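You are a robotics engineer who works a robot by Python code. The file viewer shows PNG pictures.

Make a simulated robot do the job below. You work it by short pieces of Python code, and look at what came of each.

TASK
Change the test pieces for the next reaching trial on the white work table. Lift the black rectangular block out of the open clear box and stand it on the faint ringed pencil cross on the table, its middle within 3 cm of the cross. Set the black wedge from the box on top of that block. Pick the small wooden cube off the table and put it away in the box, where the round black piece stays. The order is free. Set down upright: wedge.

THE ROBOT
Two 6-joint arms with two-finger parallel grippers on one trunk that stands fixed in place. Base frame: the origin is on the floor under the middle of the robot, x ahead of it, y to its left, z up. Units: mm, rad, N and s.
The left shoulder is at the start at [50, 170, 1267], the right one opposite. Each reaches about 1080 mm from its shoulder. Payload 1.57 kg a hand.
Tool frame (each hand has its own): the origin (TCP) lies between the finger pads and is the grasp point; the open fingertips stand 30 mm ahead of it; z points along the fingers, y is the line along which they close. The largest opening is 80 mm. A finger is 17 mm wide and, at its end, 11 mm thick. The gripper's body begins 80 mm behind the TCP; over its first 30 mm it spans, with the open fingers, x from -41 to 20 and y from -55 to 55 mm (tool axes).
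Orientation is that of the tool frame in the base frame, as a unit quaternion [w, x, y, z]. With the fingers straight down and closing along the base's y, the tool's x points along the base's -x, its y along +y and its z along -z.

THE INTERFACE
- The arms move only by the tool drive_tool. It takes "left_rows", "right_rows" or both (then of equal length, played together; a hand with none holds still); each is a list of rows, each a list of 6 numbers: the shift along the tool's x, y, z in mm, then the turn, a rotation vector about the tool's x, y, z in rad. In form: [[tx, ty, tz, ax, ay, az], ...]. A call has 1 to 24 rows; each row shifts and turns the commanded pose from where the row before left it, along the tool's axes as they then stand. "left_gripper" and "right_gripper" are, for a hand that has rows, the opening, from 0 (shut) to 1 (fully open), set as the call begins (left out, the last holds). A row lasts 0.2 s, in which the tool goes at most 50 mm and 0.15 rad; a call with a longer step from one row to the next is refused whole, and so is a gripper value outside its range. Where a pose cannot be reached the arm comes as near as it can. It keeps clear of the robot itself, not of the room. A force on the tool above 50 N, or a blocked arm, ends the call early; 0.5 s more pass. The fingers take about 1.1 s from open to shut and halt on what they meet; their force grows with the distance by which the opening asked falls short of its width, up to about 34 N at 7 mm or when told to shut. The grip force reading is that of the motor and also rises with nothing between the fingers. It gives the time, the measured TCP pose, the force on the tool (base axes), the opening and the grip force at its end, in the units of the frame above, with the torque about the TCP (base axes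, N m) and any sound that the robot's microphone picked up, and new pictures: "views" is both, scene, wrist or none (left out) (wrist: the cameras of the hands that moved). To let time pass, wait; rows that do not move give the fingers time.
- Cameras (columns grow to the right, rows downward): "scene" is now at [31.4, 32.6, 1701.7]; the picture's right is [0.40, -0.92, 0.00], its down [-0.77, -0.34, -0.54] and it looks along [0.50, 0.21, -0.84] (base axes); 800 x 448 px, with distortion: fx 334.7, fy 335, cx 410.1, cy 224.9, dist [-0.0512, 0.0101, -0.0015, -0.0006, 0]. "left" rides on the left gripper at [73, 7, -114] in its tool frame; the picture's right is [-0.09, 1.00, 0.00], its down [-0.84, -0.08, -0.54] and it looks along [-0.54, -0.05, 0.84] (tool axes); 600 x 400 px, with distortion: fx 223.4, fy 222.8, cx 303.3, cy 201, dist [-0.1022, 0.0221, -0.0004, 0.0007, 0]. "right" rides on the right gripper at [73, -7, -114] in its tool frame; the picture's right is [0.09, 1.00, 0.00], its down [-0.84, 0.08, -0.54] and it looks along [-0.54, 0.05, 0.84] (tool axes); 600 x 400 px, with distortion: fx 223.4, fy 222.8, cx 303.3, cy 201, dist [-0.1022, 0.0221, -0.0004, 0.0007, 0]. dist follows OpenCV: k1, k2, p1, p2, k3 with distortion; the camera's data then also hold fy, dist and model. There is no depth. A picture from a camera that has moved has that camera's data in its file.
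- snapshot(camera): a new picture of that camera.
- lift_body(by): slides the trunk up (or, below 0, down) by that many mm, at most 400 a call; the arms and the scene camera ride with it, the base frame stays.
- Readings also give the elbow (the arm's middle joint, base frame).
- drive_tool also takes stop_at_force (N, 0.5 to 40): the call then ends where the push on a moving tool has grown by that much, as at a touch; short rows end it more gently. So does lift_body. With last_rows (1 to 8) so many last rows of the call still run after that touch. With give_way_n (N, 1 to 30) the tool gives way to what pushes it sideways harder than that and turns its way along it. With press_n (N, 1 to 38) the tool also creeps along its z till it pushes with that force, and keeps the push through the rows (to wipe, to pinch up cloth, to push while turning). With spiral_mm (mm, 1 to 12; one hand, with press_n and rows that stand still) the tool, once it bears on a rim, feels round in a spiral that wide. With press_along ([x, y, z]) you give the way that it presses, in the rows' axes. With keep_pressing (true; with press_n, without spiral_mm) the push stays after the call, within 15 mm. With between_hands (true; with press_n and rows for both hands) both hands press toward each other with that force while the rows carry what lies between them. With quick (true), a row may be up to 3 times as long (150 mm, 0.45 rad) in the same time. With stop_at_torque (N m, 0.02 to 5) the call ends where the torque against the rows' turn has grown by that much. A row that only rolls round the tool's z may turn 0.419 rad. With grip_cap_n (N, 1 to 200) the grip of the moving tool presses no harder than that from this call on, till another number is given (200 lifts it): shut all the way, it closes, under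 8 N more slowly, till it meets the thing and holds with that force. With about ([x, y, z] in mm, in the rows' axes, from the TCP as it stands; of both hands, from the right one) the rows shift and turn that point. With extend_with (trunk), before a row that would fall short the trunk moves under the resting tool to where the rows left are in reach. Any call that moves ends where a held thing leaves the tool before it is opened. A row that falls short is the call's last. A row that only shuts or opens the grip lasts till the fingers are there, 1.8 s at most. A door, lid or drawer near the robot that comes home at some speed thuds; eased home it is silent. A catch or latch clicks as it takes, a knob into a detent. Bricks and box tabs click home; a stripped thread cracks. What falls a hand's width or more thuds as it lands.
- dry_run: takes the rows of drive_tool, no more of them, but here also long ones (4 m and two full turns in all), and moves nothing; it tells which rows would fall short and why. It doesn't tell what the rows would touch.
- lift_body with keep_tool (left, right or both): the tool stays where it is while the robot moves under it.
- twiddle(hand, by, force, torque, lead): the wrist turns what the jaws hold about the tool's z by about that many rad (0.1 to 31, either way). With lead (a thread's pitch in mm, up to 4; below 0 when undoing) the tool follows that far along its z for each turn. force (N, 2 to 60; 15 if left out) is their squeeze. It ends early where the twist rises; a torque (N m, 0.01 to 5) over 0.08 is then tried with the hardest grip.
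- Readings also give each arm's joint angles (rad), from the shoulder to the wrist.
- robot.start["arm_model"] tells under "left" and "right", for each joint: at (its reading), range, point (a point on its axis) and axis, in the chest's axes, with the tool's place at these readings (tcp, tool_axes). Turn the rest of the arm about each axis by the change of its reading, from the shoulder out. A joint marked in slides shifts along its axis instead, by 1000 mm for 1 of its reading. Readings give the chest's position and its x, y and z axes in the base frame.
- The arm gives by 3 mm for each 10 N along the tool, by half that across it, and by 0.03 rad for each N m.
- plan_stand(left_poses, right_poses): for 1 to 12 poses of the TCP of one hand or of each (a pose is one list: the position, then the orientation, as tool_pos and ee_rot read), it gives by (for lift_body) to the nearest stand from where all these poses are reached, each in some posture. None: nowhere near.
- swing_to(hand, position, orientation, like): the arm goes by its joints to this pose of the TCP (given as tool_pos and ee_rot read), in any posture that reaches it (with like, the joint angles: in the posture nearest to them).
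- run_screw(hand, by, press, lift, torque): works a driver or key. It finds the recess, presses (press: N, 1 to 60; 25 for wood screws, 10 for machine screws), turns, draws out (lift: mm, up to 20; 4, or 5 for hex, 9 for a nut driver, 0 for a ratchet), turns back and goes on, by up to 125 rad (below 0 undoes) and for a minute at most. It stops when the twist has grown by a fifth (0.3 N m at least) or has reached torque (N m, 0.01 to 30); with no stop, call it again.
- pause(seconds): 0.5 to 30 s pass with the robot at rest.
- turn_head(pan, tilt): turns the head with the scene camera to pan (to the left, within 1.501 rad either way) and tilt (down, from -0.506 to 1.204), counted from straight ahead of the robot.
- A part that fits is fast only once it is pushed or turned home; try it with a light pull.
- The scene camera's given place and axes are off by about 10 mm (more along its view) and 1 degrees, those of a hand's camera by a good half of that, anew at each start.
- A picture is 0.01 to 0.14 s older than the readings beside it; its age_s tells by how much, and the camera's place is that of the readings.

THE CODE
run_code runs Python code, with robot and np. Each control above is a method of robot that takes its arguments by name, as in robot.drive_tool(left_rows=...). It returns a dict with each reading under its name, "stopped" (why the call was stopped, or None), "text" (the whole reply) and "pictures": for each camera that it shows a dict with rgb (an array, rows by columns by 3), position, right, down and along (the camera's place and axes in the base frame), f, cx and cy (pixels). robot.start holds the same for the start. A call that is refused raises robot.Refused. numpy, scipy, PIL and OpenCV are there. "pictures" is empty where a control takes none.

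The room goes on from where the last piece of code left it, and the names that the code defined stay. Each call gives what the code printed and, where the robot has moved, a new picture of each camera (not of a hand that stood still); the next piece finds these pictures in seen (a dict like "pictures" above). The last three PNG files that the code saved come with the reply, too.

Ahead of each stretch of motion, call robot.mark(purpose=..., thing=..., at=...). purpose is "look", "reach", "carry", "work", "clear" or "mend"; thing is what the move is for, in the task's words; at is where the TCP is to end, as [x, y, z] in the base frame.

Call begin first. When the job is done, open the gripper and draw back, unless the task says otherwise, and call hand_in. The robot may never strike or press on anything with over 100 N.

Request:
begin()

```text
The code runs in /workdir/runs/start0.
clock: 0.0
left_tool_pos: [204.3, 636.7, 1046.4]
left_ee_rot: [0.0, 0.0, 1.0, -0.001]
left_ft_force: [0.0, -0.7, 0.4]
left_ft_torque: [-0.01, 0.01, 0.03]
left_grip_width: 80.0
left_grip_force: 0.1
left_joint angles: [1.25, 0.0, 0.052, 0.04, 0.0, -1.571, -1.25]
left_elbow: [173.3, 540.9, 1266.7]
right_tool_pos: [642.2, 40.6, 1047.7]
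right_ee_rot: [0.0, 0.0, 1.0, -0.001]
right_ft_force: [0.4, 0.4, -0.5]
right_ft_torque: [0.0, 0.0, -0.02]
right_grip_width: 79.8
right_grip_force: 0.1
right_joint angles: [-0.339, 0.0, 0.113, 0.115, 0.0, -1.571, 0.339]
right_elbow: [550.2, 6.5, 1266.9]
trunk travel left (down, up): [-772.0, 198.0]
chest position: [1.2, 2.2, 1265.5]
chest axes: [[1.0, -0.0002, 0.0], [0.0002, 1.0, -0.0009], [0.0, 0.0009, 1.0]]
head pan, tilt: [0.41, 1.0]
at 0 s; pictures: scene, right, left
```

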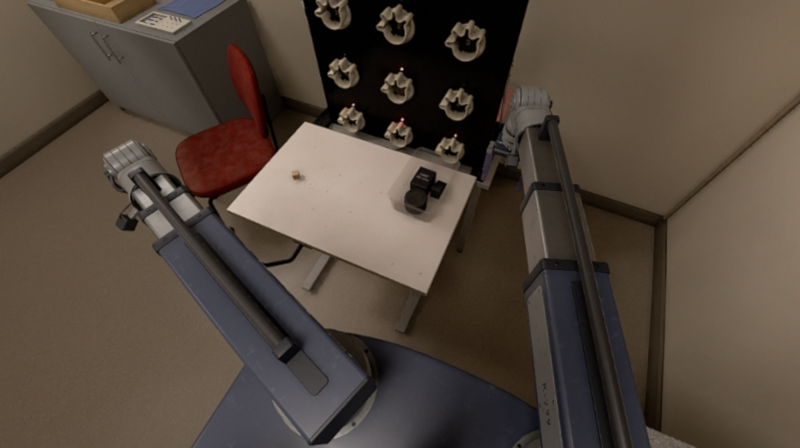

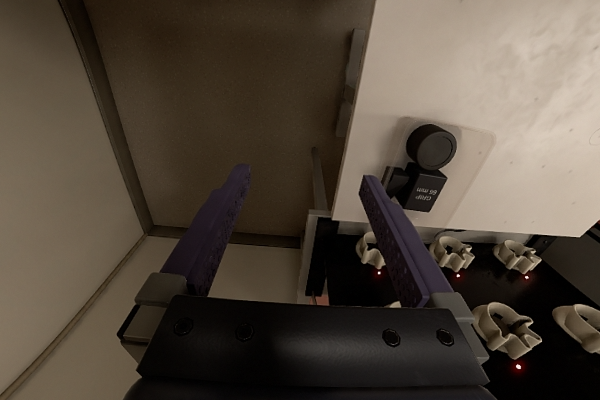

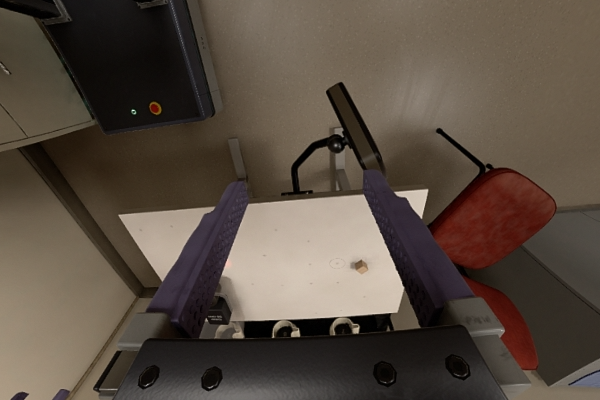

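```python
import cv2, json
from PIL import Image
S=robot.start
print([k for k in S.keys()])
P0=S['pictures']
for k,p in P0.items():
    print(k,{a:(b if a!='rgb' else b.shape) for a,b in p.items()})
print(S['arm_model'])
def crop(p,x0,y0,x1,y1,s,name):
    im=Image.fromarray(np.asarray(p['rgb']).astype(np.uint8)).crop((x0,y0,x1,y1)).resize(((x1-x0)*s,(y1-y0)*s),Image.BICUBIC); im.save(name)
crop(P0['scene'],220,100,500,310,4,'a.png')
crop(P0['right'],340,90,520,240,6,'b.png')
crop(P0['left'],180,170,440,340,4,'c.png')
```

```text
['stopped', 'text', 'clock', 'left_tool_pos', 'left_ee_rot', 'left_ft_force', 'left_ft_torque', 'left_grip_width', 'left_grip_force', 'left_joint angles', 'left_elbow', 'right_tool_pos', 'right_ee_rot', 'right_ft_force', 'right_ft_torque', 'right_grip_width', 'right_grip_force', 'right_joint angles', 'right_elbow', 'trunk travel left (down, up)', 'chest position', 'chest axes', 'head pan, tilt', 'pictures', 'arm_model']
scene {'position': array([  31.4,   32.6, 1701.7]), 'right': array([ 3.979e-01, -9.174e-01,  8.000e-04]), 'down': array([-0.7721, -0.3353, -0.5398]), 'along': array([ 0.4956,  0.2141, -0.8418]), 'f': 334.7, 'cx': 410.1, 'cy': 224.9, 'fy': 335.0, 'dist': array([-0.0512,  0.0101, -0.0015, -0.0006,  0.    ]), 'model': 'radial', 'age_s': 0.033, 'rgb': (448, 800, 3)}
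right {'position': array([ 569. ,   33.3, 1161.8]), 'right': array([-0.0921,  0.9958, -0.001 ]), 'down': array([0.836 , 0.0779, 0.5432]), 'along': array([ 0.5409,  0.0492, -0.8396]), 'f': 223.4, 'cx': 303.3, 'cy': 201.0, 'fy': 222.8, 'dist': array([-0.1022,  0.0221, -0.0004,  0.0007,  0.    ]), 'model': 'radial', 'age_s': 0.042, 'rgb': (400, 600, 3)}
left {'position': array([ 133.9,  644.2, 1162.1]), 'right': array([ 0.0931,  0.9956, -0.0016]), 'down': array([ 0.8362, -0.0773,  0.5428]), 'along': array([ 0.5403, -0.0519, -0.8399]), 'f': 223.4, 'cx': 303.3, 'cy': 201.0, 'fy': 222.8, 'dist': array([-0.1022,  0.0221, -0.0004,  0.0007,  0.    ]), 'model': 'radial', 'age_s': 0.033, 'rgb': (400, 600, 3)}
{'left': {'at': [1.25, 0.0, 0.05166, 0.03979, 0.0, -1.57097, -1.24983], 'range': [[-1.8675, 1.8675], [0.0, 0.0], [0.0, 0.24435], [0.0, 0.24435], [-2.86234, 2.86234], [-2.00713, 2.00713], [-3.00197, 3.00197]], 'point': [[50.0, 168.9, -109.2], [50.0, 168.8, 0.8], [154.6, 483.6, 1.1], [173.4, 540.3, 1.2], [173.4, 540.3, 1.2], [205.0, 635.2, 1.3], [205.0, 635.2, -63.7]], 'axis': [[0.0, -0.0009, 1.0], [0.0, 0.0, 0.0], [0.3154, 0.949, 0.0009], [0.3154, 0.949, 0.0009], [-0.3154, -0.949, -0.0009], [0.949, -0.3154, -0.0003], [0.0001, -0.0009, 1.0]], 'slides': [False, False, True, True, False, False, False], 'tcp': [205.0, 635.3, -218.7], 'tool_axes': [[-1.0, 0.0, 0.0001], [0.0, 1.0, 0.0009], [-0.0001, 0.0009, -1.0]]}, 'right': {'at': [-0.33929, 0.0, 0.11345, 0.11449, 0.0, -1.5701, 0.33947], 'range': [[-1.8675, 1.8675], [0.0, 0.0], [0.0, 0.24435], [0.0, 0.24435], [-2.86234, 2.86234], [-2.00713, 2.00713], [-3.00197, 3.00197]], 'point': [[50.0, -171.1, -109.5], [50.0, -171.2, 0.5], [421.1, -40.2, 0.6], [547.9, 4.5, 0.7], [547.9, 4.5, 0.7], [642.2, 37.8, 0.7], [642.2, 37.9, -64.3]], 'axis':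 [[0.0, 0.0009, -1.0], [0.0, 0.0, 0.0], [0.943, 0.3328, 0.0003], [0.943, 0.3328, 0.0003], [0.943, 0.3328, 0.0003], [0.3328, -0.943, -0.0008], [0.0006, 0.0011, -1.0]], 'slides': [False, False, True, True, False, False, False], 'tcp': [642.3, 38.1, -219.3], 'tool_axes': [[-1.0, 0.0002, -0.0006], [0.0002, 1.0, 0.0011], [0.0006, 0.0011, -1.0]]}}
at 0 s; pictures: a.png, b.png, c.png
```

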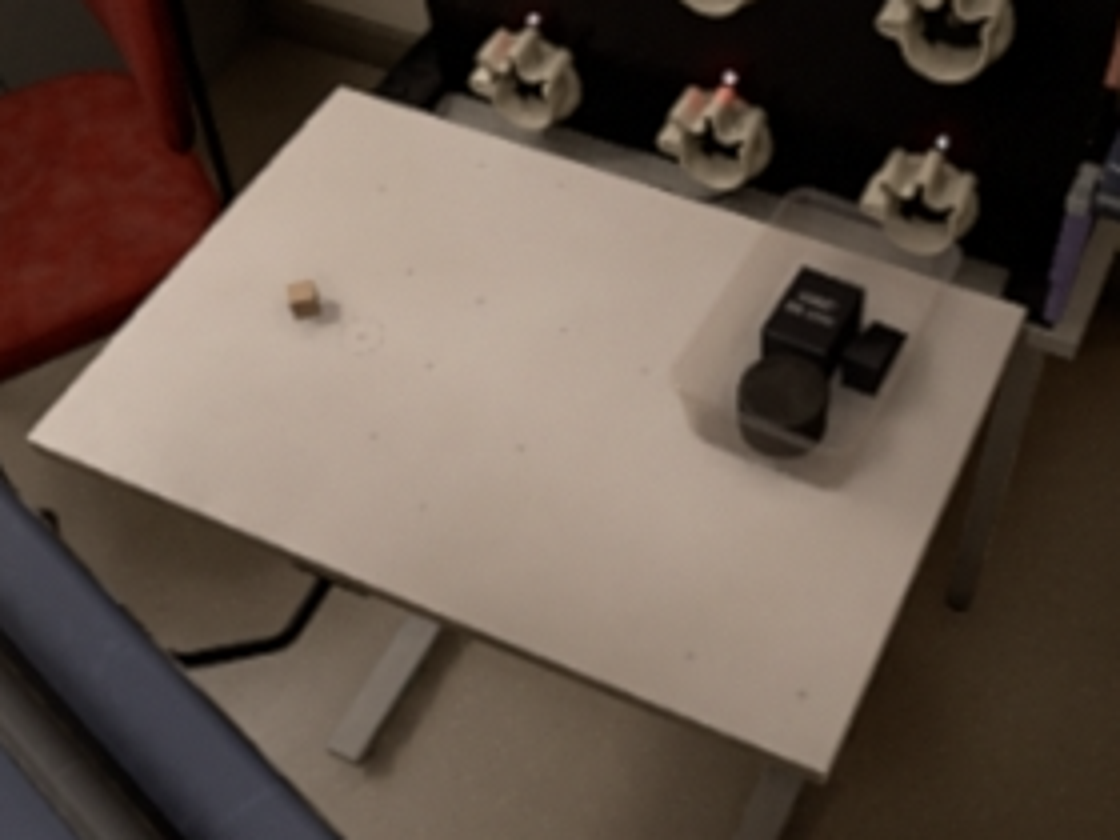

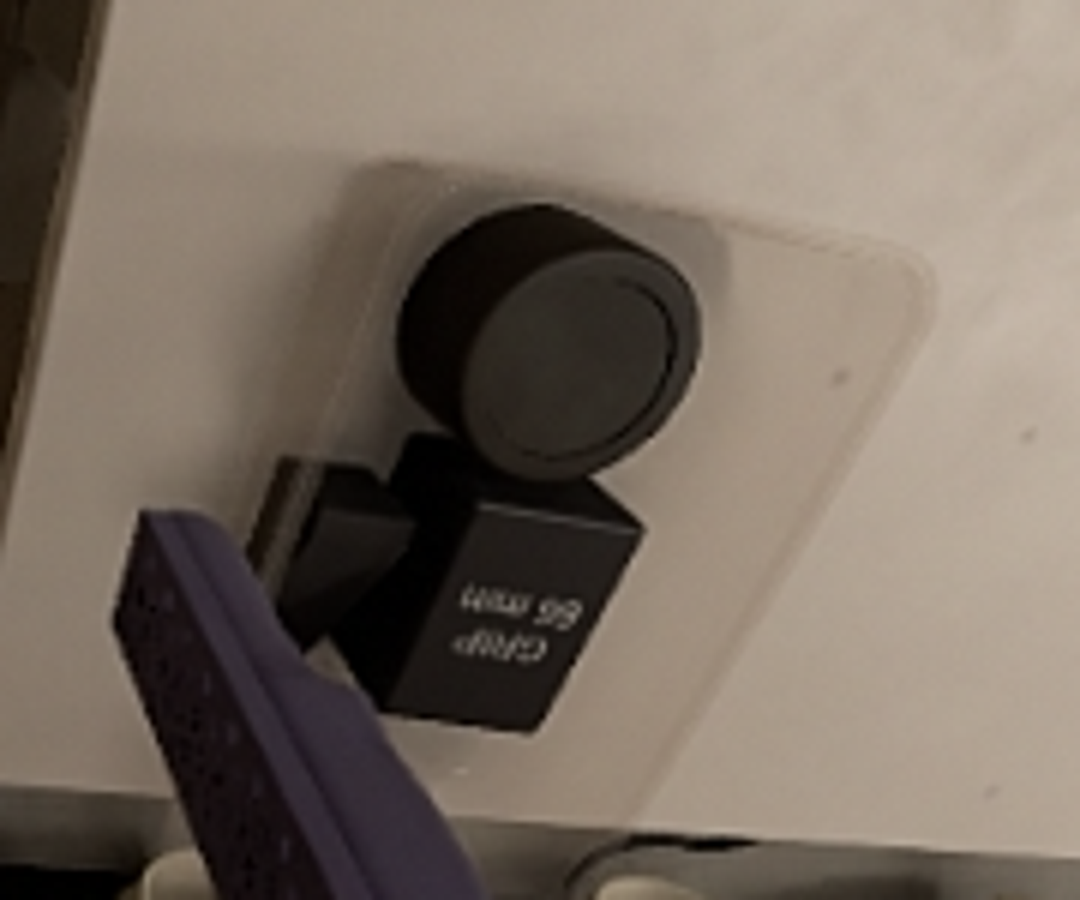

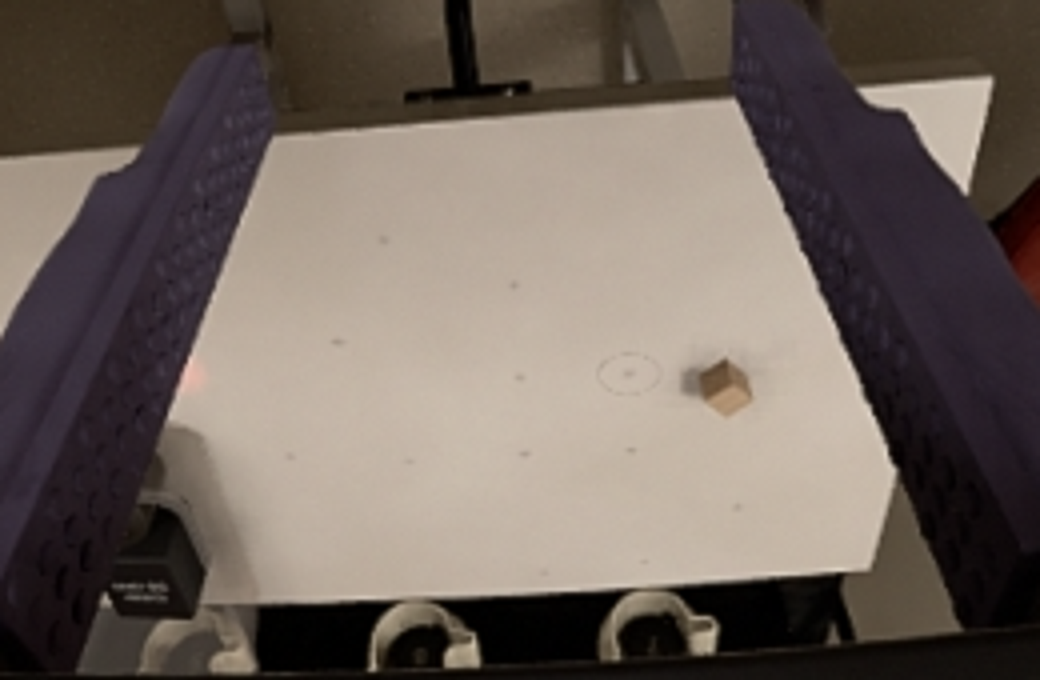

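```python
from scipy.spatial.transform import Rotation as Rot
def K(p): return np.array([[p['f'],0,p['cx']],[0,p['fy'],p['cy']],[0,0,1.]])
def ray(p,u,v):
    n=cv2.undistortPointsIter(np.array([[[u,v]]],float),K(p),np.array(p['dist'],float),None,None,(cv2.TERM_CRITERIA_COUNT|cv2.TERM_CRITERIA_EPS,100,1e-9))[0,0]
    d=n[0]*np.array(p['right'])+n[1]*np.array(p['down'])+np.array(p['along'])
    return np.array(p['position'],float),d/np.linalg.norm(d)
def onz(p,u,v,z):
    o,d=ray(p,u,v); return o+d*(z-o[2])/d[2]
def tri(*obs):
    A=np.zeros((3,3));b=np.zeros(3);rs=[]
    for p,u,v in obs:
        o,d=ray(p,u,v);M=np.eye(3)-np.outer(d,d);A+=M;b+=M@o;rs.append((o,M))
    X=np.linalg.solve(A,b); return X.round(1),[round(float(np.linalg.norm(M@(X-o))),1) for o,M in rs]
def proj(p,X):
    X=np.atleast_2d(np.array(X,float))-np.array(p['position'])
    C=X@np.array([p['right'],p['down'],p['along']]).T
    return cv2.projectPoints(C,np.zeros(3),np.zeros(3),K(p),np.array(p['dist'],float))[0][:,0]
sc,rc,lc=P0['scene'],P0['right'],P0['left']
A=lambda x,y:(sc,220+x/4-.5,100+y/4-.5)
B=lambda x,y:(rc,340+x/6-.5,90+y/6-.5)
C=lambda x,y:(lc,180+x/4-.5,170+y/4-.5)
print('ring',tri(A(362,337),C(629,373)))
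print('cube top',tri(A(302,291),C(733,396)))
print('tbl near left',tri(A(28,437),C(993,76)))
print('tbl far left',tri(A(340,87),C(868,568)))
print('tbl near right',tri(A(826,773),(lc,118.5,214.5)))
print('tbl far right',tri(A(1025,310),(rc,331,219)))
print('dot',tri(A(520,448),C(514,286)),tri(A(429,366),C(520,377)),tri(A(480,300),C(524,454)),tri(A(409,271),C(631,450)),tri(A(520,448),C(338,342)),tri(A(644,371),C(291,457),B(840,377)),tri(A(564,329),C(409,461),B(1028,435)))
print('block top',tri(A(803,267),B(537,732)),tri(A(864,287),B(382,711)),tri(A(829,347),B(480,503)),tri(A(764,325),B(643,528)))
print('round top',tri(A(783,392),B(580,365)))
```

```text
ring (array([615.7, 691. , 741. ]), [0.6, 0.6])
cube top (array([629.5, 761. , 757.6]), [0.7, 0.7])
tbl near left (array([392.6, 892.8, 751.6]), [1.9, 1.9])
tbl far left (array([901.3, 903.1, 739.5]), [1.0, 1.0])
tbl near right (array([403. , 138.4, 729.6]), [5.9, 5.9])
tbl far right (array([894.8, 133.1, 733. ]), [4.2, 4.2])
dot (array([687.8, 599.7, 546.8]), [17.0, 17.0]) (array([611.1, 615.5, 741.5]), [1.0, 1.0]) (array([698.3, 612.1, 741.3]), [0.4, 0.4]) (array([702.1, 692.5, 741.8]), [0.4, 0.4]) (array([566.3, 495.8, 739.9]), [2.1, 2.1]) (array([692.7, 431.9, 730. ]), [4.8, 6.7, 8.0]) (array([706. , 522.5, 729.4]), [5.0, 6.0, 8.7])
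block top (array([821.5, 333.4, 778.6]), [3.4, 3.4]) (array([817.6, 271.4, 780.8]), [4.9, 4.9]) (array([729.2, 269.6, 794.4]), [5.7, 5.7]) (array([736.2, 334.6, 785.2]), [5.7, 5.7])
round top (array([685.5, 294.9, 774.3]), [2.8, 2.8])
at 0 s; pictures: none, as the robot has not moved
```

```python
def avg(cam,n=8):
    ps=[robot.snapshot(camera=cam)['pictures'][cam] for i in range(n)]
    p=dict(ps[-1]); p['rgb']=np.mean([np.asarray(q['rgb'],float) for q in ps],0); return p
def crop(p,x0,y0,x1,y1,s,name,gamma=1.0,pts=None):
    a=np.asarray(p['rgb'],np.float32)[y0:y1,x0:x1]
    a=cv2.resize(a,None,fx=s,fy=s,interpolation=cv2.INTER_CUBIC)
    a=(255*(np.clip(a,0,255)/255)**gamma).astype(np.uint8).copy()
    if pts is not None:
        for u,v in proj(p,pts):
            cv2.circle(a,(int((u+.5-x0)*s),int((v+.5-y0)*s)),3,(0,255,0),-1)
    Image.fromarray(a).save(name)
s0,r0,l0=avg('scene'),avg('right'),avg('left')
crop(s0,380,140,470,230,11,'a.png',0.5)
crop(r0,365,140,465,230,11,'b.png',0.5)
crop(l0,260,70,420,220,6,'c.png',0.6)
```

```text
at 0 s; pictures: a.png, b.png, c.png
```

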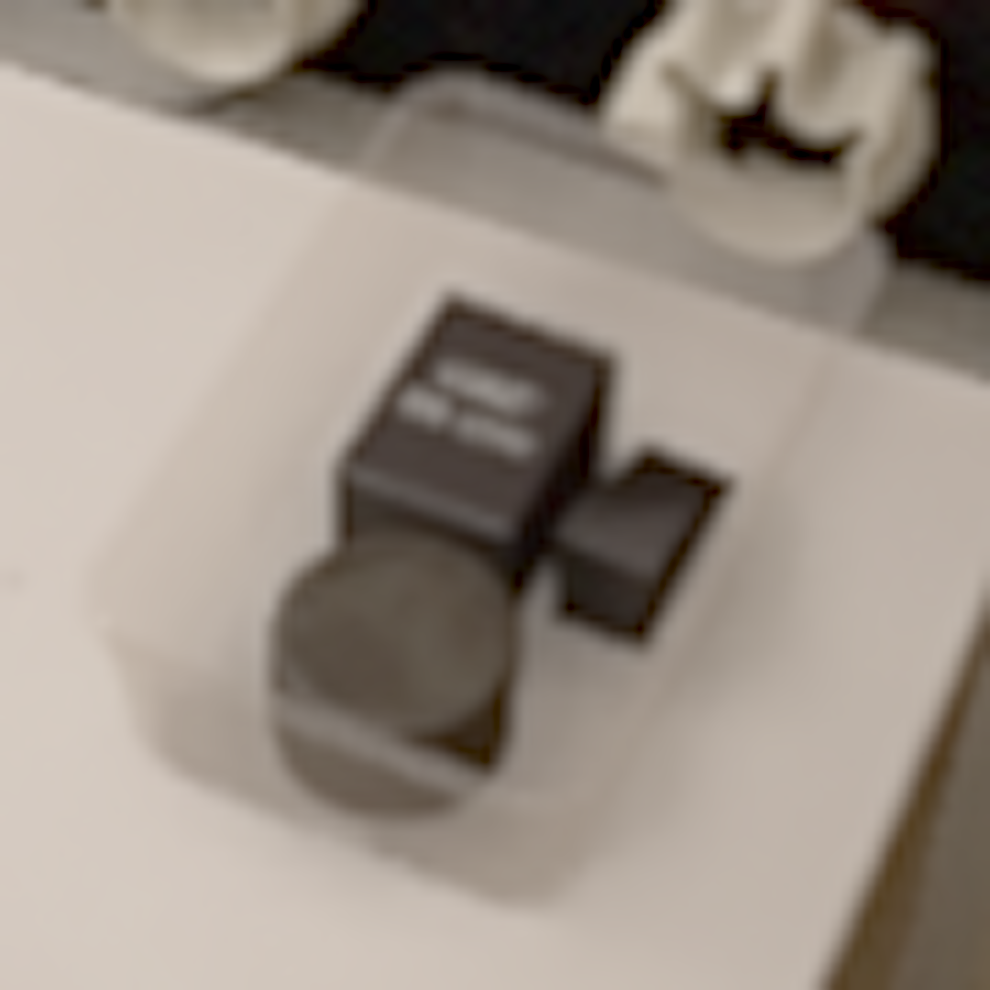

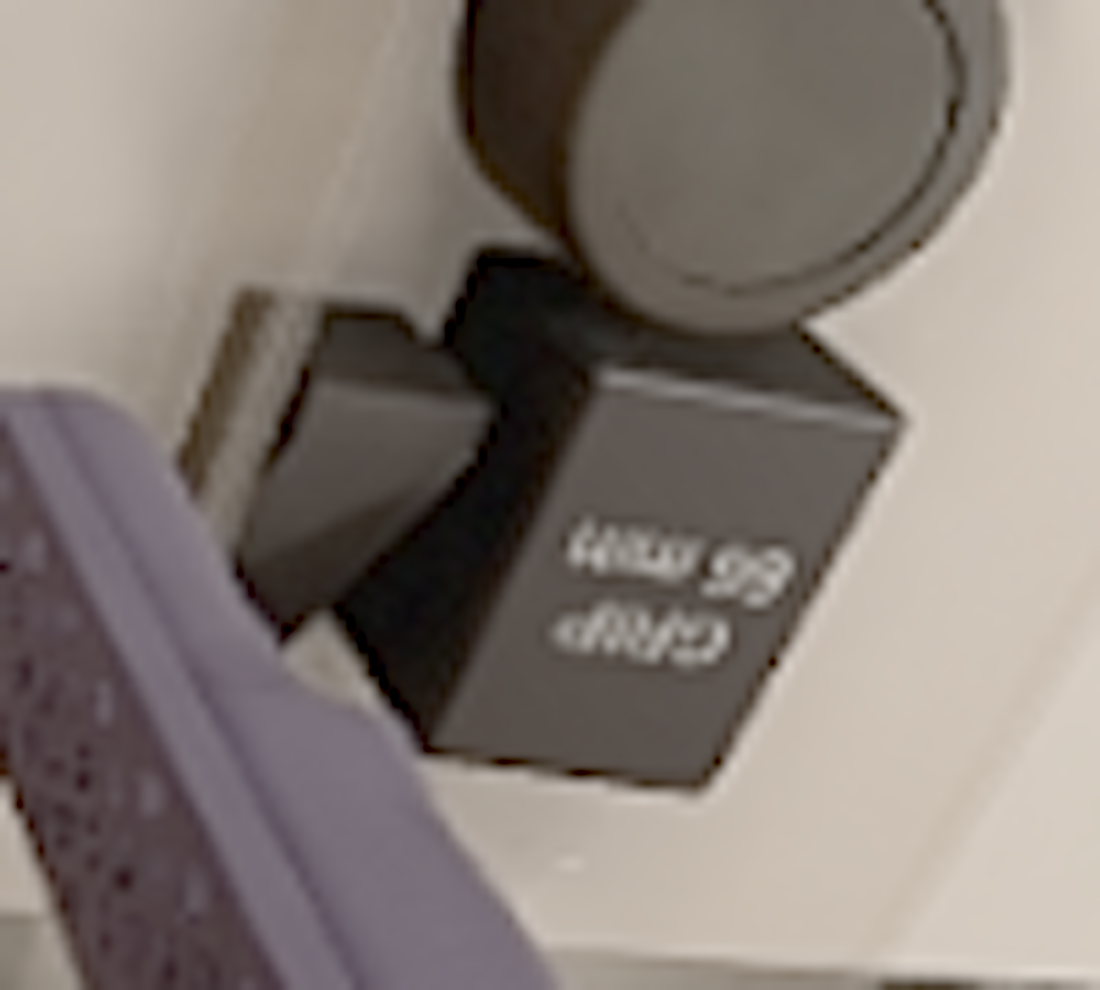

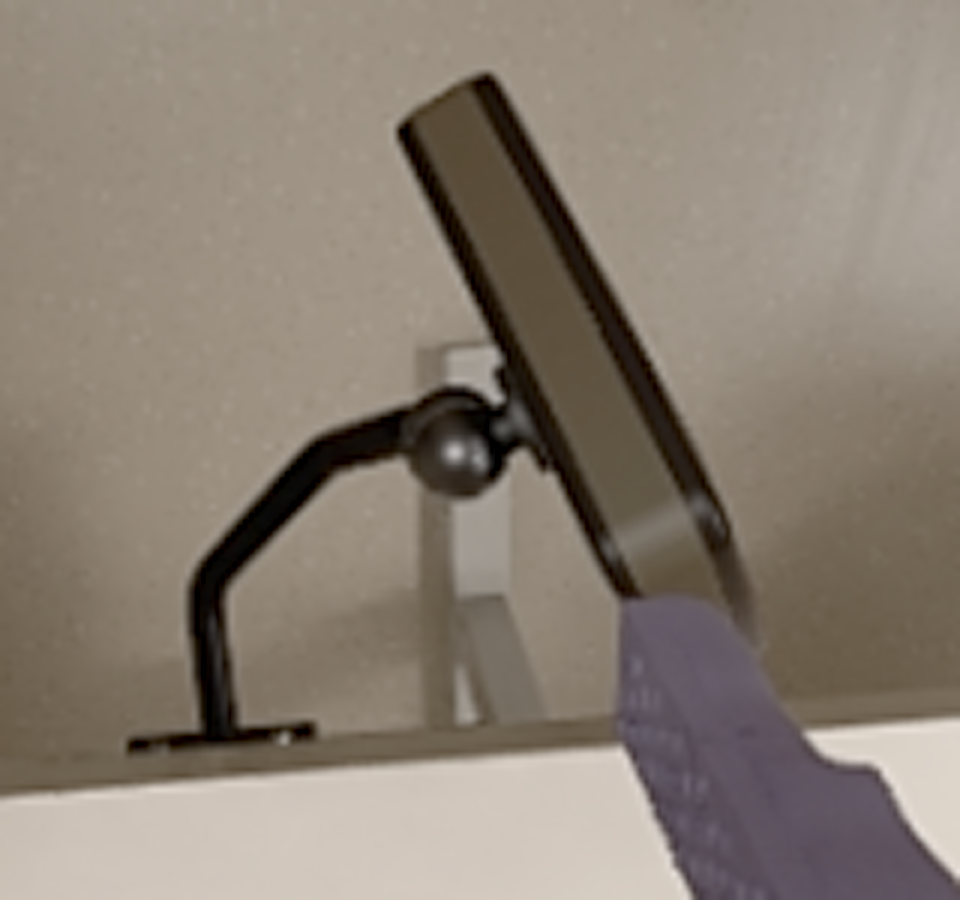

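```python
def cropc(p,x0,y0,x1,y1,s,name,lo,hi,pts=None):
    q=dict(p); q['rgb']=(np.asarray(p['rgb'],float)-lo)/(hi-lo)*255; crop(q,x0,y0,x1,y1,s,name,1.0,pts)
cropc(s0,380,140,470,230,11,'a.png',90,200)
cropc(r0,360,100,520,260,7,'b.png',60,200)
crop(r0,300,0,600,300,4,'c.png',0.9)
```

```text
at 0 s; pictures: a.png, b.png, c.png
```

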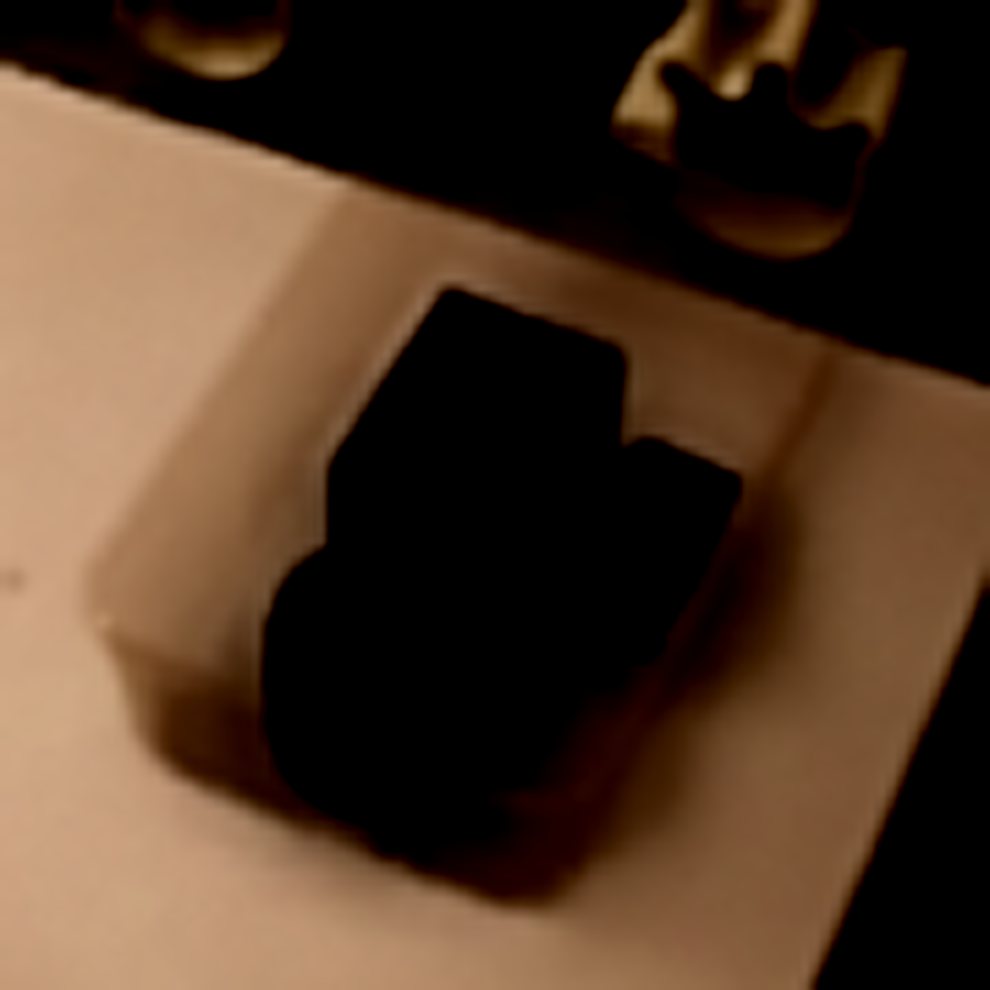

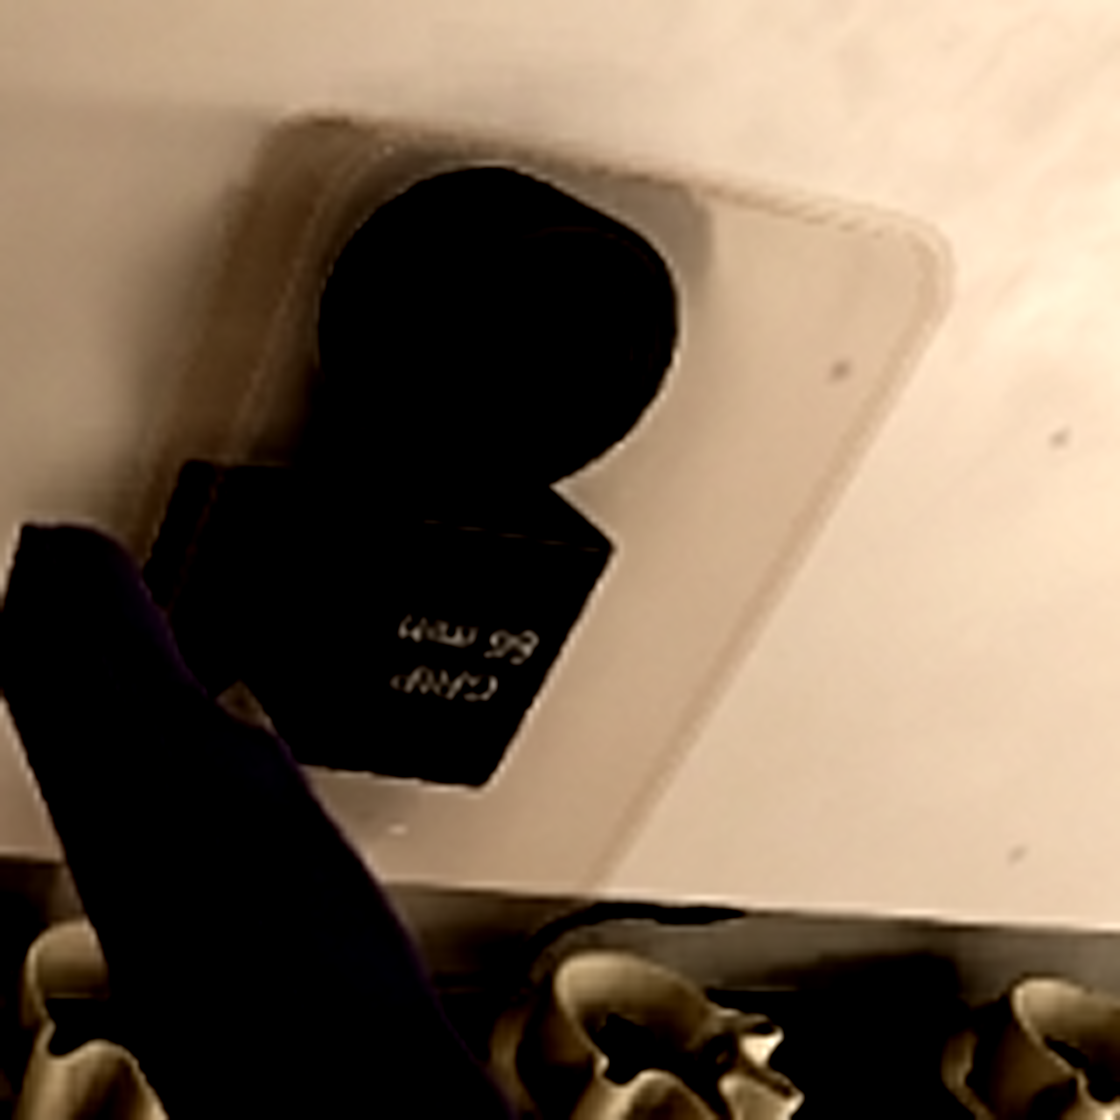

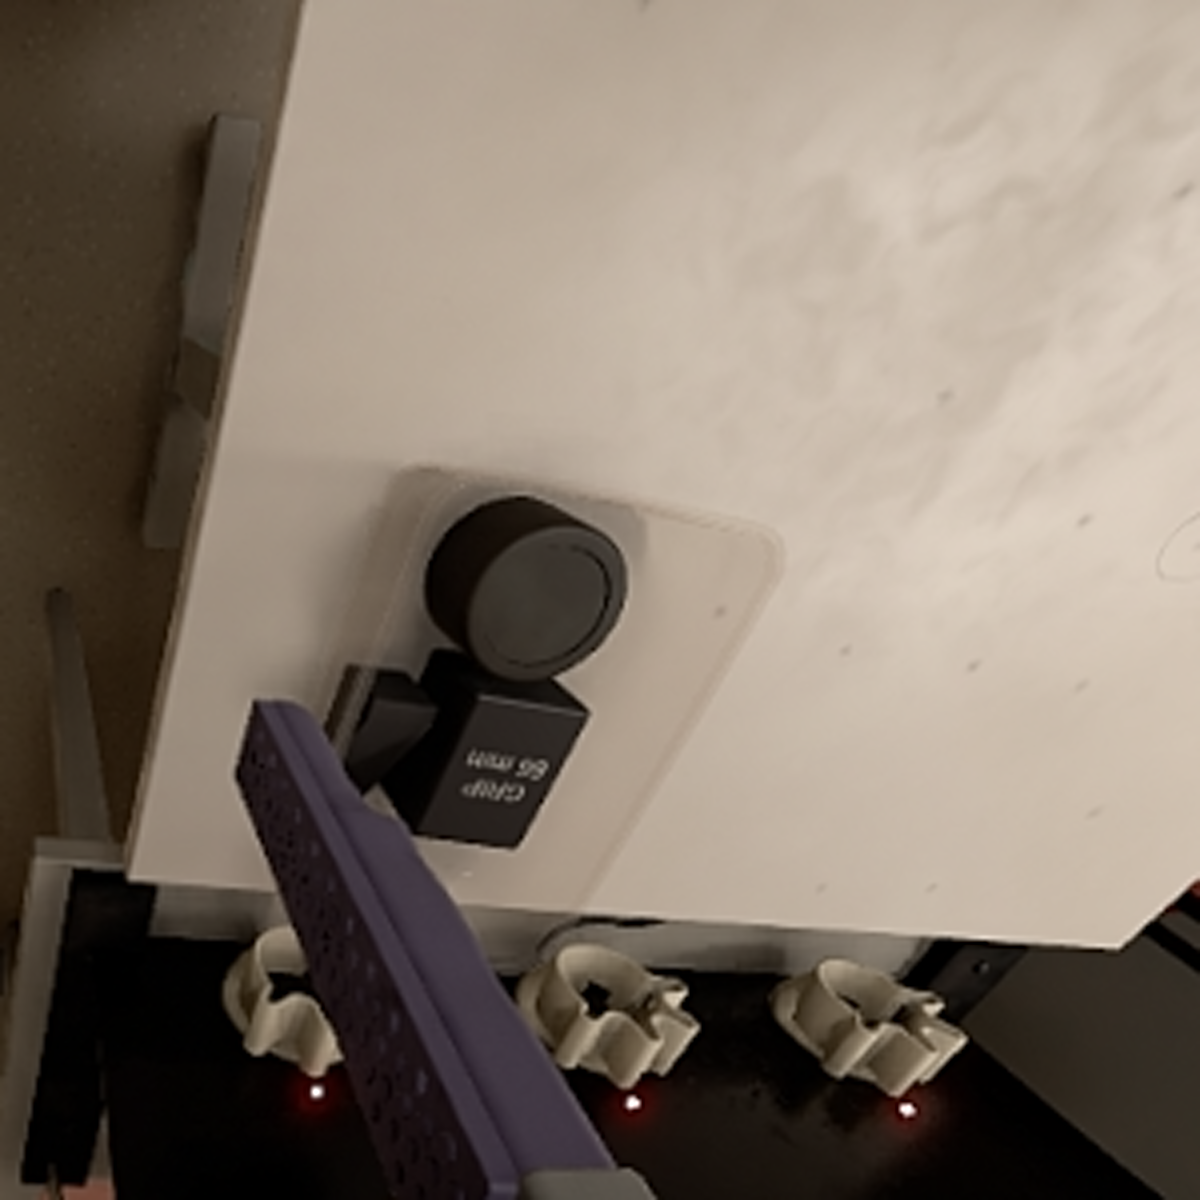

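```python
from scipy.optimize import least_squares
from scipy import ndimage as ndi
def blob(p,u,v,r=2):
    g=np.asarray(p['rgb'],float).mean(2)
    d=ndi.gaussian_filter(g,3)-ndi.gaussian_filter(g,0.8)
    u0,v0=int(round(u)),int(round(v))
    w=d[v0-r:v0+r+1,u0-r:u0+r+1]; j,i=np.unravel_index(w.argmax(),w.shape); u0+=i-r;v0+=j-r
    f=lambda a,b,c:0.5*(a-c)/(a-2*b+c)
    return u0+f(*d[v0,u0-1:u0+2]),v0+f(*d[v0-1:v0+2,u0]),d[v0,u0]
views={'s0':(s0,'scene'),'r0':(r0,'right'),'l0':(l0,'left')}
a=lambda x,y:('s0',220+x/4-.5,100+y/4-.5)
c=lambda x,y:('l0',180+x/4-.5,170+y/4-.5)
b=lambda x,y:('r0',300+x/4-.5,0+y/4-.5)
a2=lambda x,y:('s0',380+x/11-.5,140+y/11-.5)
b2=lambda x,y:('r0',365+x/11-.5,140+y/11-.5)
b3=lambda x,y:('r0',360+x/7-.5,100+y/7-.5)
dots={'ring':[a(362,337),c(629,373)],
'd1':[a(429,366),c(520,377),b(1084,520)],
'd2':[a(480,300),c(524,454),b(973,665)],
'd3':[a(409,271),c(631,450),b(1081,685)],
'd4':[a(520,448),c(338,342),b(945,396)],
'd5':[a(644,371),c(291,457),b(720,611)],
'd6':[a(564,329),c(409,461),b(846,650)],
'd7':[a(374,436),c(514,286)],
'd8':[a(422,506),c(384,240),b(1183,191)],
'd9':[a(382,188),c(738,508),b(1094,812)],
'd10':[a(560,184),c(543,573),b(822,888)],
'd11':[a(481,166),c(645,562),b(931,888)]}
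for k in dots:
    dots[k]=[(n,)+blob(views[n][0],u,v)[:2] for n,u,v in dots[k]]
tbl=dict(dots)
tbl['nl']=[a(28,437),c(993,76)]
tbl['fl']=[a(340,87),c(868,568),b(1118,947)]
tbl['nr']=[a(826,773),('l0',118.5,214.5)]
tbl['fr']=[a(1025,310),b(130,879)]
free={'led1':[a(942,144),b(316,1091)],'led2':[a(730,79),b(632,1102)],'led3':[a(533,20),b(906,1109)]}
def corr(p,e):
    R=np.array([p['right'],p['down'],p['along']]).T
    q=dict(p);q['position']=np.array(p['position'])+R@e[:3]
    R2=R@Rot.from_rotvec(e[3:]).as_matrix();q['right'],q['down'],q['along']=R2.T;return q
def BA(verbose=True):
    tk,fk=list(tbl),list(free)
    x0=np.r_[np.zeros(18),740,np.concatenate([onz(views[tbl[k][0][0]][0],*tbl[k][0][1:],740)[:2] for k in tk]),np.concatenate([tri(*[(views[n][0],u,v) for n,u,v in free[k]])[0] for k in fk])]
    def un(x):
        E={'scene':x[:6],'right':x[6:12],'left':x[12:18]}
        P={k:np.r_[x[19+2*i:21+2*i],x[18]] for i,k in enumerate(tk)};o=19+2*len(tk)
        P.update({k:x[o+3*i:o+3*i+3] for i,k in enumerate(fk)});return E,P
    def res(x):
        E,P=un(x);V={n:corr(p,E[c]) for n,(p,c) in views.items()};r=[]
        for k,ob in {**tbl,**free}.items():
            sg=0.3 if k in dots else 0.6
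            for n,u,v in ob:r+=list((proj(V[n],P[k])[0]-[u,v])/sg)
        r+=list(E['scene']/[6,6,10,.01,.01,.01])+list(E['right']/[3.5,3.5,5,.006,.006,.006])+list(E['left']/[3.5,3.5,5,.006,.006,.006])
        return np.array(r)
    s=least_squares(res,x0,loss='soft_l1',x_scale='jac');E,P=un(s.x)
    V={n:corr(p,E[c]) for n,(p,c) in views.items()}
    if verbose:
        for k in E:print(k,E[k].round(4))
        for k,ob in {**tbl,**free}.items():print(k,P[k].round(1),[(n,round(float(np.linalg.norm(proj(V[n],P[k])[0]-[u,v])),1)) for n,u,v in ob])
        print('sd z',np.sqrt(np.diag(np.linalg.inv(s.jac.T@s.jac)))[18:21])
    return E,P,V
np.set_printoptions(suppress=True,linewidth=160)
E,P,V=BA()
def T(*ob): return tri(*[(V[n],u,v) for n,u,v in ob])
print('block',T(a2(450,292),b2(705,795)),T(a2(614,355),b2(425,748)),T(a2(515,535),b2(595,367)),T(a2(337,468),b2(908,420)))
print('wedge ridge',T(a2(555,535),b2(495,405)),T(a2(645,575),b2(318,388)))
print('wedge base',T(a2(645,645),b2(243,288)),T(a2(560,610),b2(405,310)))
print('rim nl',T(a2(88,605),b3(945,245)),'fl',T(a2(425,75),b3(540,950)))
print('rim nr',T(a2(575,805),b3(385,148)))
print('cube',T(a(302,291),c(733,396)))
print('round',T(a2(392,640),b(548,603)))
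```

```text
scene [ 1.2267 -1.5742 14.8476 -0.0021  0.0015 -0.0051]
right [-0.832   0.6668 -4.3313 -0.0052  0.0062 -0.0012]
left [ 0.7566 -1.4782  0.9598  0.0091 -0.0043  0.0042]
ring [619.8 689.6 728.9] [('s0', 0.2), ('l0', 0.1)]
d1 [616.4 613.2 728.9] [('s0', 0.1), ('l0', 0.1), ('r0', 0.1)]
d2 [701.7 609.9 728.9] [('s0', 0.0), ('l0', 0.0), ('r0', 0.0)]
d3 [705.8 690.5 728.9] [('s0', 0.1), ('l0', 0.1), ('r0', 0.1)]
d4 [569.4 492.  728.9] [('s0', 0.1), ('l0', 0.0), ('r0', 0.0)]
d5 [689.8 430.6 728.9] [('s0', 0.2), ('l0', 0.2), ('r0', 0.1)]
d6 [702.4 521.  728.9] [('s0', 0.1), ('l0', 0.2), ('r0', 0.0)]
d7 [528.3 616.9 728.9] [('s0', 0.1), ('l0', 0.1)]
d8 [482.6 539.2 728.9] [('s0', 0.0), ('l0', 0.1), ('r0', 0.1)]
d9 [790.5 776.3 728.9] [('s0', 0.0), ('l0', 0.1), ('r0', 0.1)]
d10 [866.3 613.5 728.9] [('s0', 0.1), ('l0', 0.4), ('r0', 0.2)]
d11 [859.5 701.  728.9] [('s0', 0.1), ('l0', 0.2), ('r0', 0.1)]
nl [400.3 901.3 728.9] [('s0', 0.6), ('l0', 0.4)]
fl [901.3 899.4 728.9] [('s0', 0.3), ('l0', 0.2), ('r0', 0.2)]
nr [400.8 137.2 728.9] [('s0', 0.6), ('l0', 0.7)]
fr [899.1 137.2 728.9] [('s0', 0.2), ('r0', 0.1)]
led1 [991.8 261.8 810.3] [('s0', 0.0), ('r0', 0.0)]
led2 [993.4 482.6 810.1] [('s0', 0.1), ('r0', 0.0)]
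led3 [994.1 703.2 810.6] [('s0', 0.0), ('r0', 0.0)]
sd z [5.93554049 5.1367214  5.16504808]
block (array([814.5, 328.7, 789.1]), [0.3, 0.3]) (array([811.2, 269.6, 787.2]), [0.8, 0.8]) (array([727.2, 270.2, 790.6]), [0.3, 0.3]) (array([730.5, 332.4, 790.2]), [0.3, 0.3])
wedge ridge (array([741.6, 261.9, 778.5]), [0.3, 0.3]) (array([745.5, 232.3, 769.5]), [0.1, 0.1])
wedge base (array([741. , 227.5, 739. ]), [1.2, 1.2]) (array([739.1, 257. , 745.1]), [0.5, 0.5])
rim nl (array([634.9, 371.9, 808. ]), [2.2, 2.2]) fl (array([869. , 362.3, 812.9]), [7.8, 7.8])
rim nr (array([628.1, 213.6, 811.8]), [2.7, 2.7])
cube (array([635.1, 760.8, 743.4]), [0.5, 0.5])
round (array([681.2, 292.4, 781.8]), [0.7, 0.7])
at 0 s; pictures: none, as the robot has not moved
```

```python
def Rq(q): return Rot.from_quat([q[1],q[2],q[3],q[0]])
def qR(R): q=R.as_quat(); return [q[3],q[0],q[1],q[2]]
Rd=Rot.from_matrix(np.diag([-1.,1,-1]))
def Ry(deg): return Rot.from_euler('z',deg,degrees=True)*Rd
def rows_from(poses,p0,R0):
    rows=[];p=np.array(p0,float);R=R0
    for q,Q in poses:
        rows.append([float(v) for v in np.r_[R.inv().apply(np.array(q)-p),(R.inv()*Q).as_rotvec()]]);p=np.array(q,float);R=Q
    return rows
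p0=S['left_tool_pos'];R0=Rq(S['left_ee_rot'])
print(robot.dry_run(left_rows=rows_from([([771,300,1046],Ry(0)),([771,300,1026],Ry(0)),([771,300,1000],Ry(0)),([771,300,960],Ry(0)),([771,300,900],Ry(0))],p0,R0))['text'])
print(robot.plan_stand(left_poses=[[771,300,795]+qR(Ry(0)),[620,690,795]+qR(Ry(0))])['text'])
print(robot.plan_stand(left_poses=[[771,300,795]+qR(Ry(0)),[620,690,895]+qR(Ry(0))])['text'])
crop(l0,345,252,375,282,30,'a.png',1)
crop(s0,282,160,312,190,30,'b.png',1)
print('monitor arm',T(a(285,642),('l0',294,167)),T(a(200,658),('l0',314,145)))
crop(s0,440,60,600,220,6,'c.png',.7)
```

```text
left hand would fall short: row 2, 3, 4, 5 (row 2: the arm can't take that pose from this posture; short by 20.0 mm and 0.0 rad; no clear posture reaches the last pose from here; with extend_with the robot looks for a place from which the rows are in reach)
by: None
by: None
monitor arm (array([341.6, 601.2, 678.9]), [0.6, 0.6]) (array([293.8, 651.8, 687.9]), [4.0, 4.0])
at 0 s; pictures: scene, a.png, b.png, c.png
```

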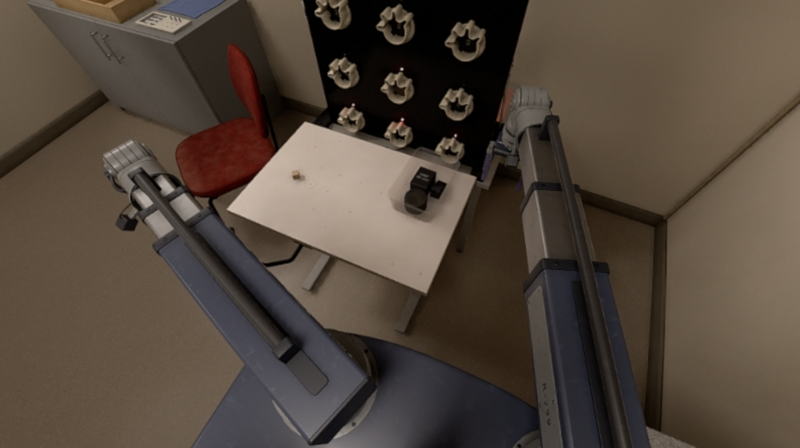

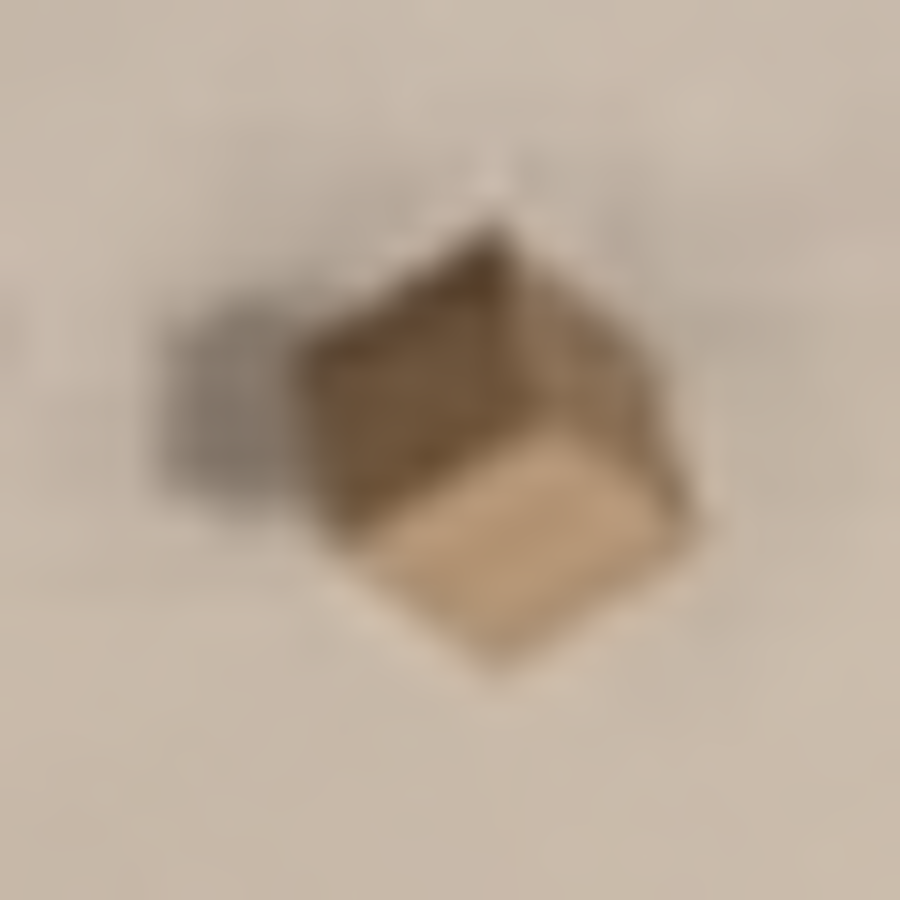

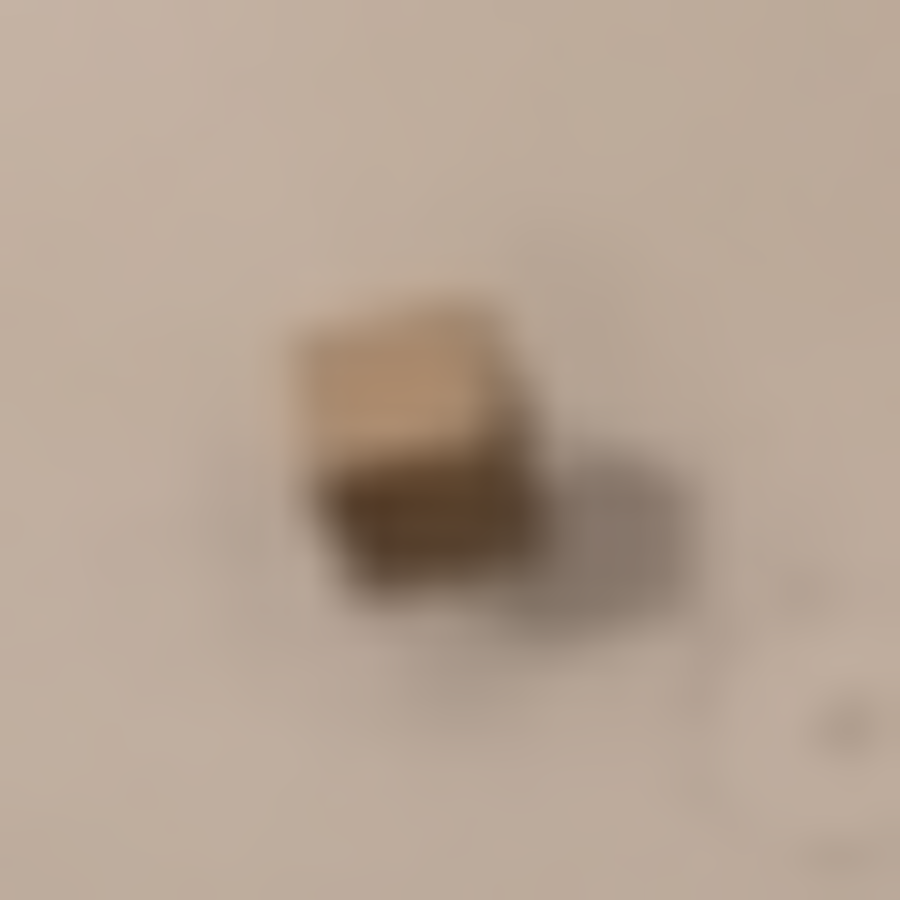

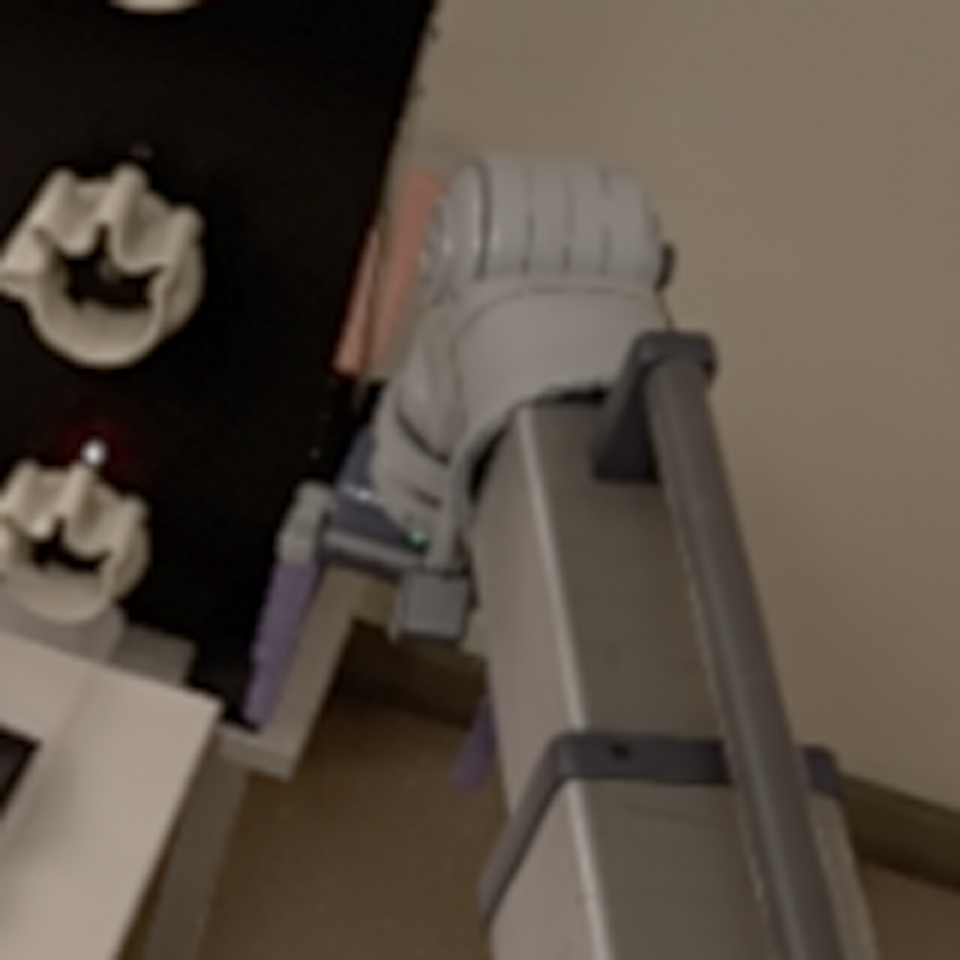

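```python
last=S
def show(r):
    global last; last=r
    print({k:r[k] for k in ['stopped','left_tool_pos','left_ee_rot','left_ft_force','left_ft_torque','left_grip_width','left_grip_force'] if k in r})
def path(xy,yaw,vmax=45,nmin=2):
    p0=np.array(last['left_tool_pos'],float);R0=Rq(last['left_ee_rot'])
    p1=np.array([xy[0],xy[1],p0[2]]);R1=Ry(yaw);w=(R0.inv()*R1).as_rotvec()
    n=nmin
    while True:
        v=np.minimum(np.minimum(np.arange(1,n+1),np.arange(n,0,-1)),3.);v/=v.sum()
        if v.max()*np.linalg.norm(p1-p0)<=vmax and v.max()*np.linalg.norm(w)<=0.14:break
        n+=1
    return rows_from([(p0+(p1-p0)*s,R0*Rot.from_rotvec(w*s)) for s in np.cumsum(v)],p0,R0)
def go(xy,yaw,vmax=45,nmin=2,**kw):
    r=robot.drive_tool(left_rows=path(xy,yaw,vmax,nmin),**kw);show(r);return r
def toz(z,**kw):
    r=robot.lift_body(by=float(z-last['left_tool_pos'][2]),**kw);show(r);return r
robot.mark(purpose='reach',thing='black rectangular block',at=[771,300,890])
go([771,300],0)
views['l1']=(avg('left'),'left');views['s1']=(avg('scene',4),'scene')
toz(890)
views['l2']=(avg('left'),'left');views['s2']=(avg('scene'),'scene');views['r2']=(avg('right'),'right')
crop(views['l1'][0],220,30,380,200,6,'a.png',.6)
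crop(views['l2'][0],180,0,420,270,4,'b.png',.6)
crop(views['r2'][0],300,0,600,400,3,'c.png',.6)
```

```text
{'stopped': None, 'left_tool_pos': [468.9, 480.0, 1046.2], 'left_ee_rot': [0.0, 0.0, 1.0, -0.001], 'left_ft_force': [-0.3, 0.2, -0.8], 'left_ft_torque': [0.03, 0.02, 0.01], 'left_grip_width': 80.0, 'left_grip_force': 0.0}
{'stopped': None, 'left_tool_pos': [469.1, 479.3, 889.9], 'left_ee_rot': [0.0, 0.0, 1.0, -0.001], 'left_ft_force': [-0.1, 0.4, -0.5], 'left_ft_torque': [-0.02, 0.0, -0.01], 'left_grip_width': 80.0, 'left_grip_force': 0.0}
at 5 s; pictures: scene, right, left, a.png, b.png, c.png
```

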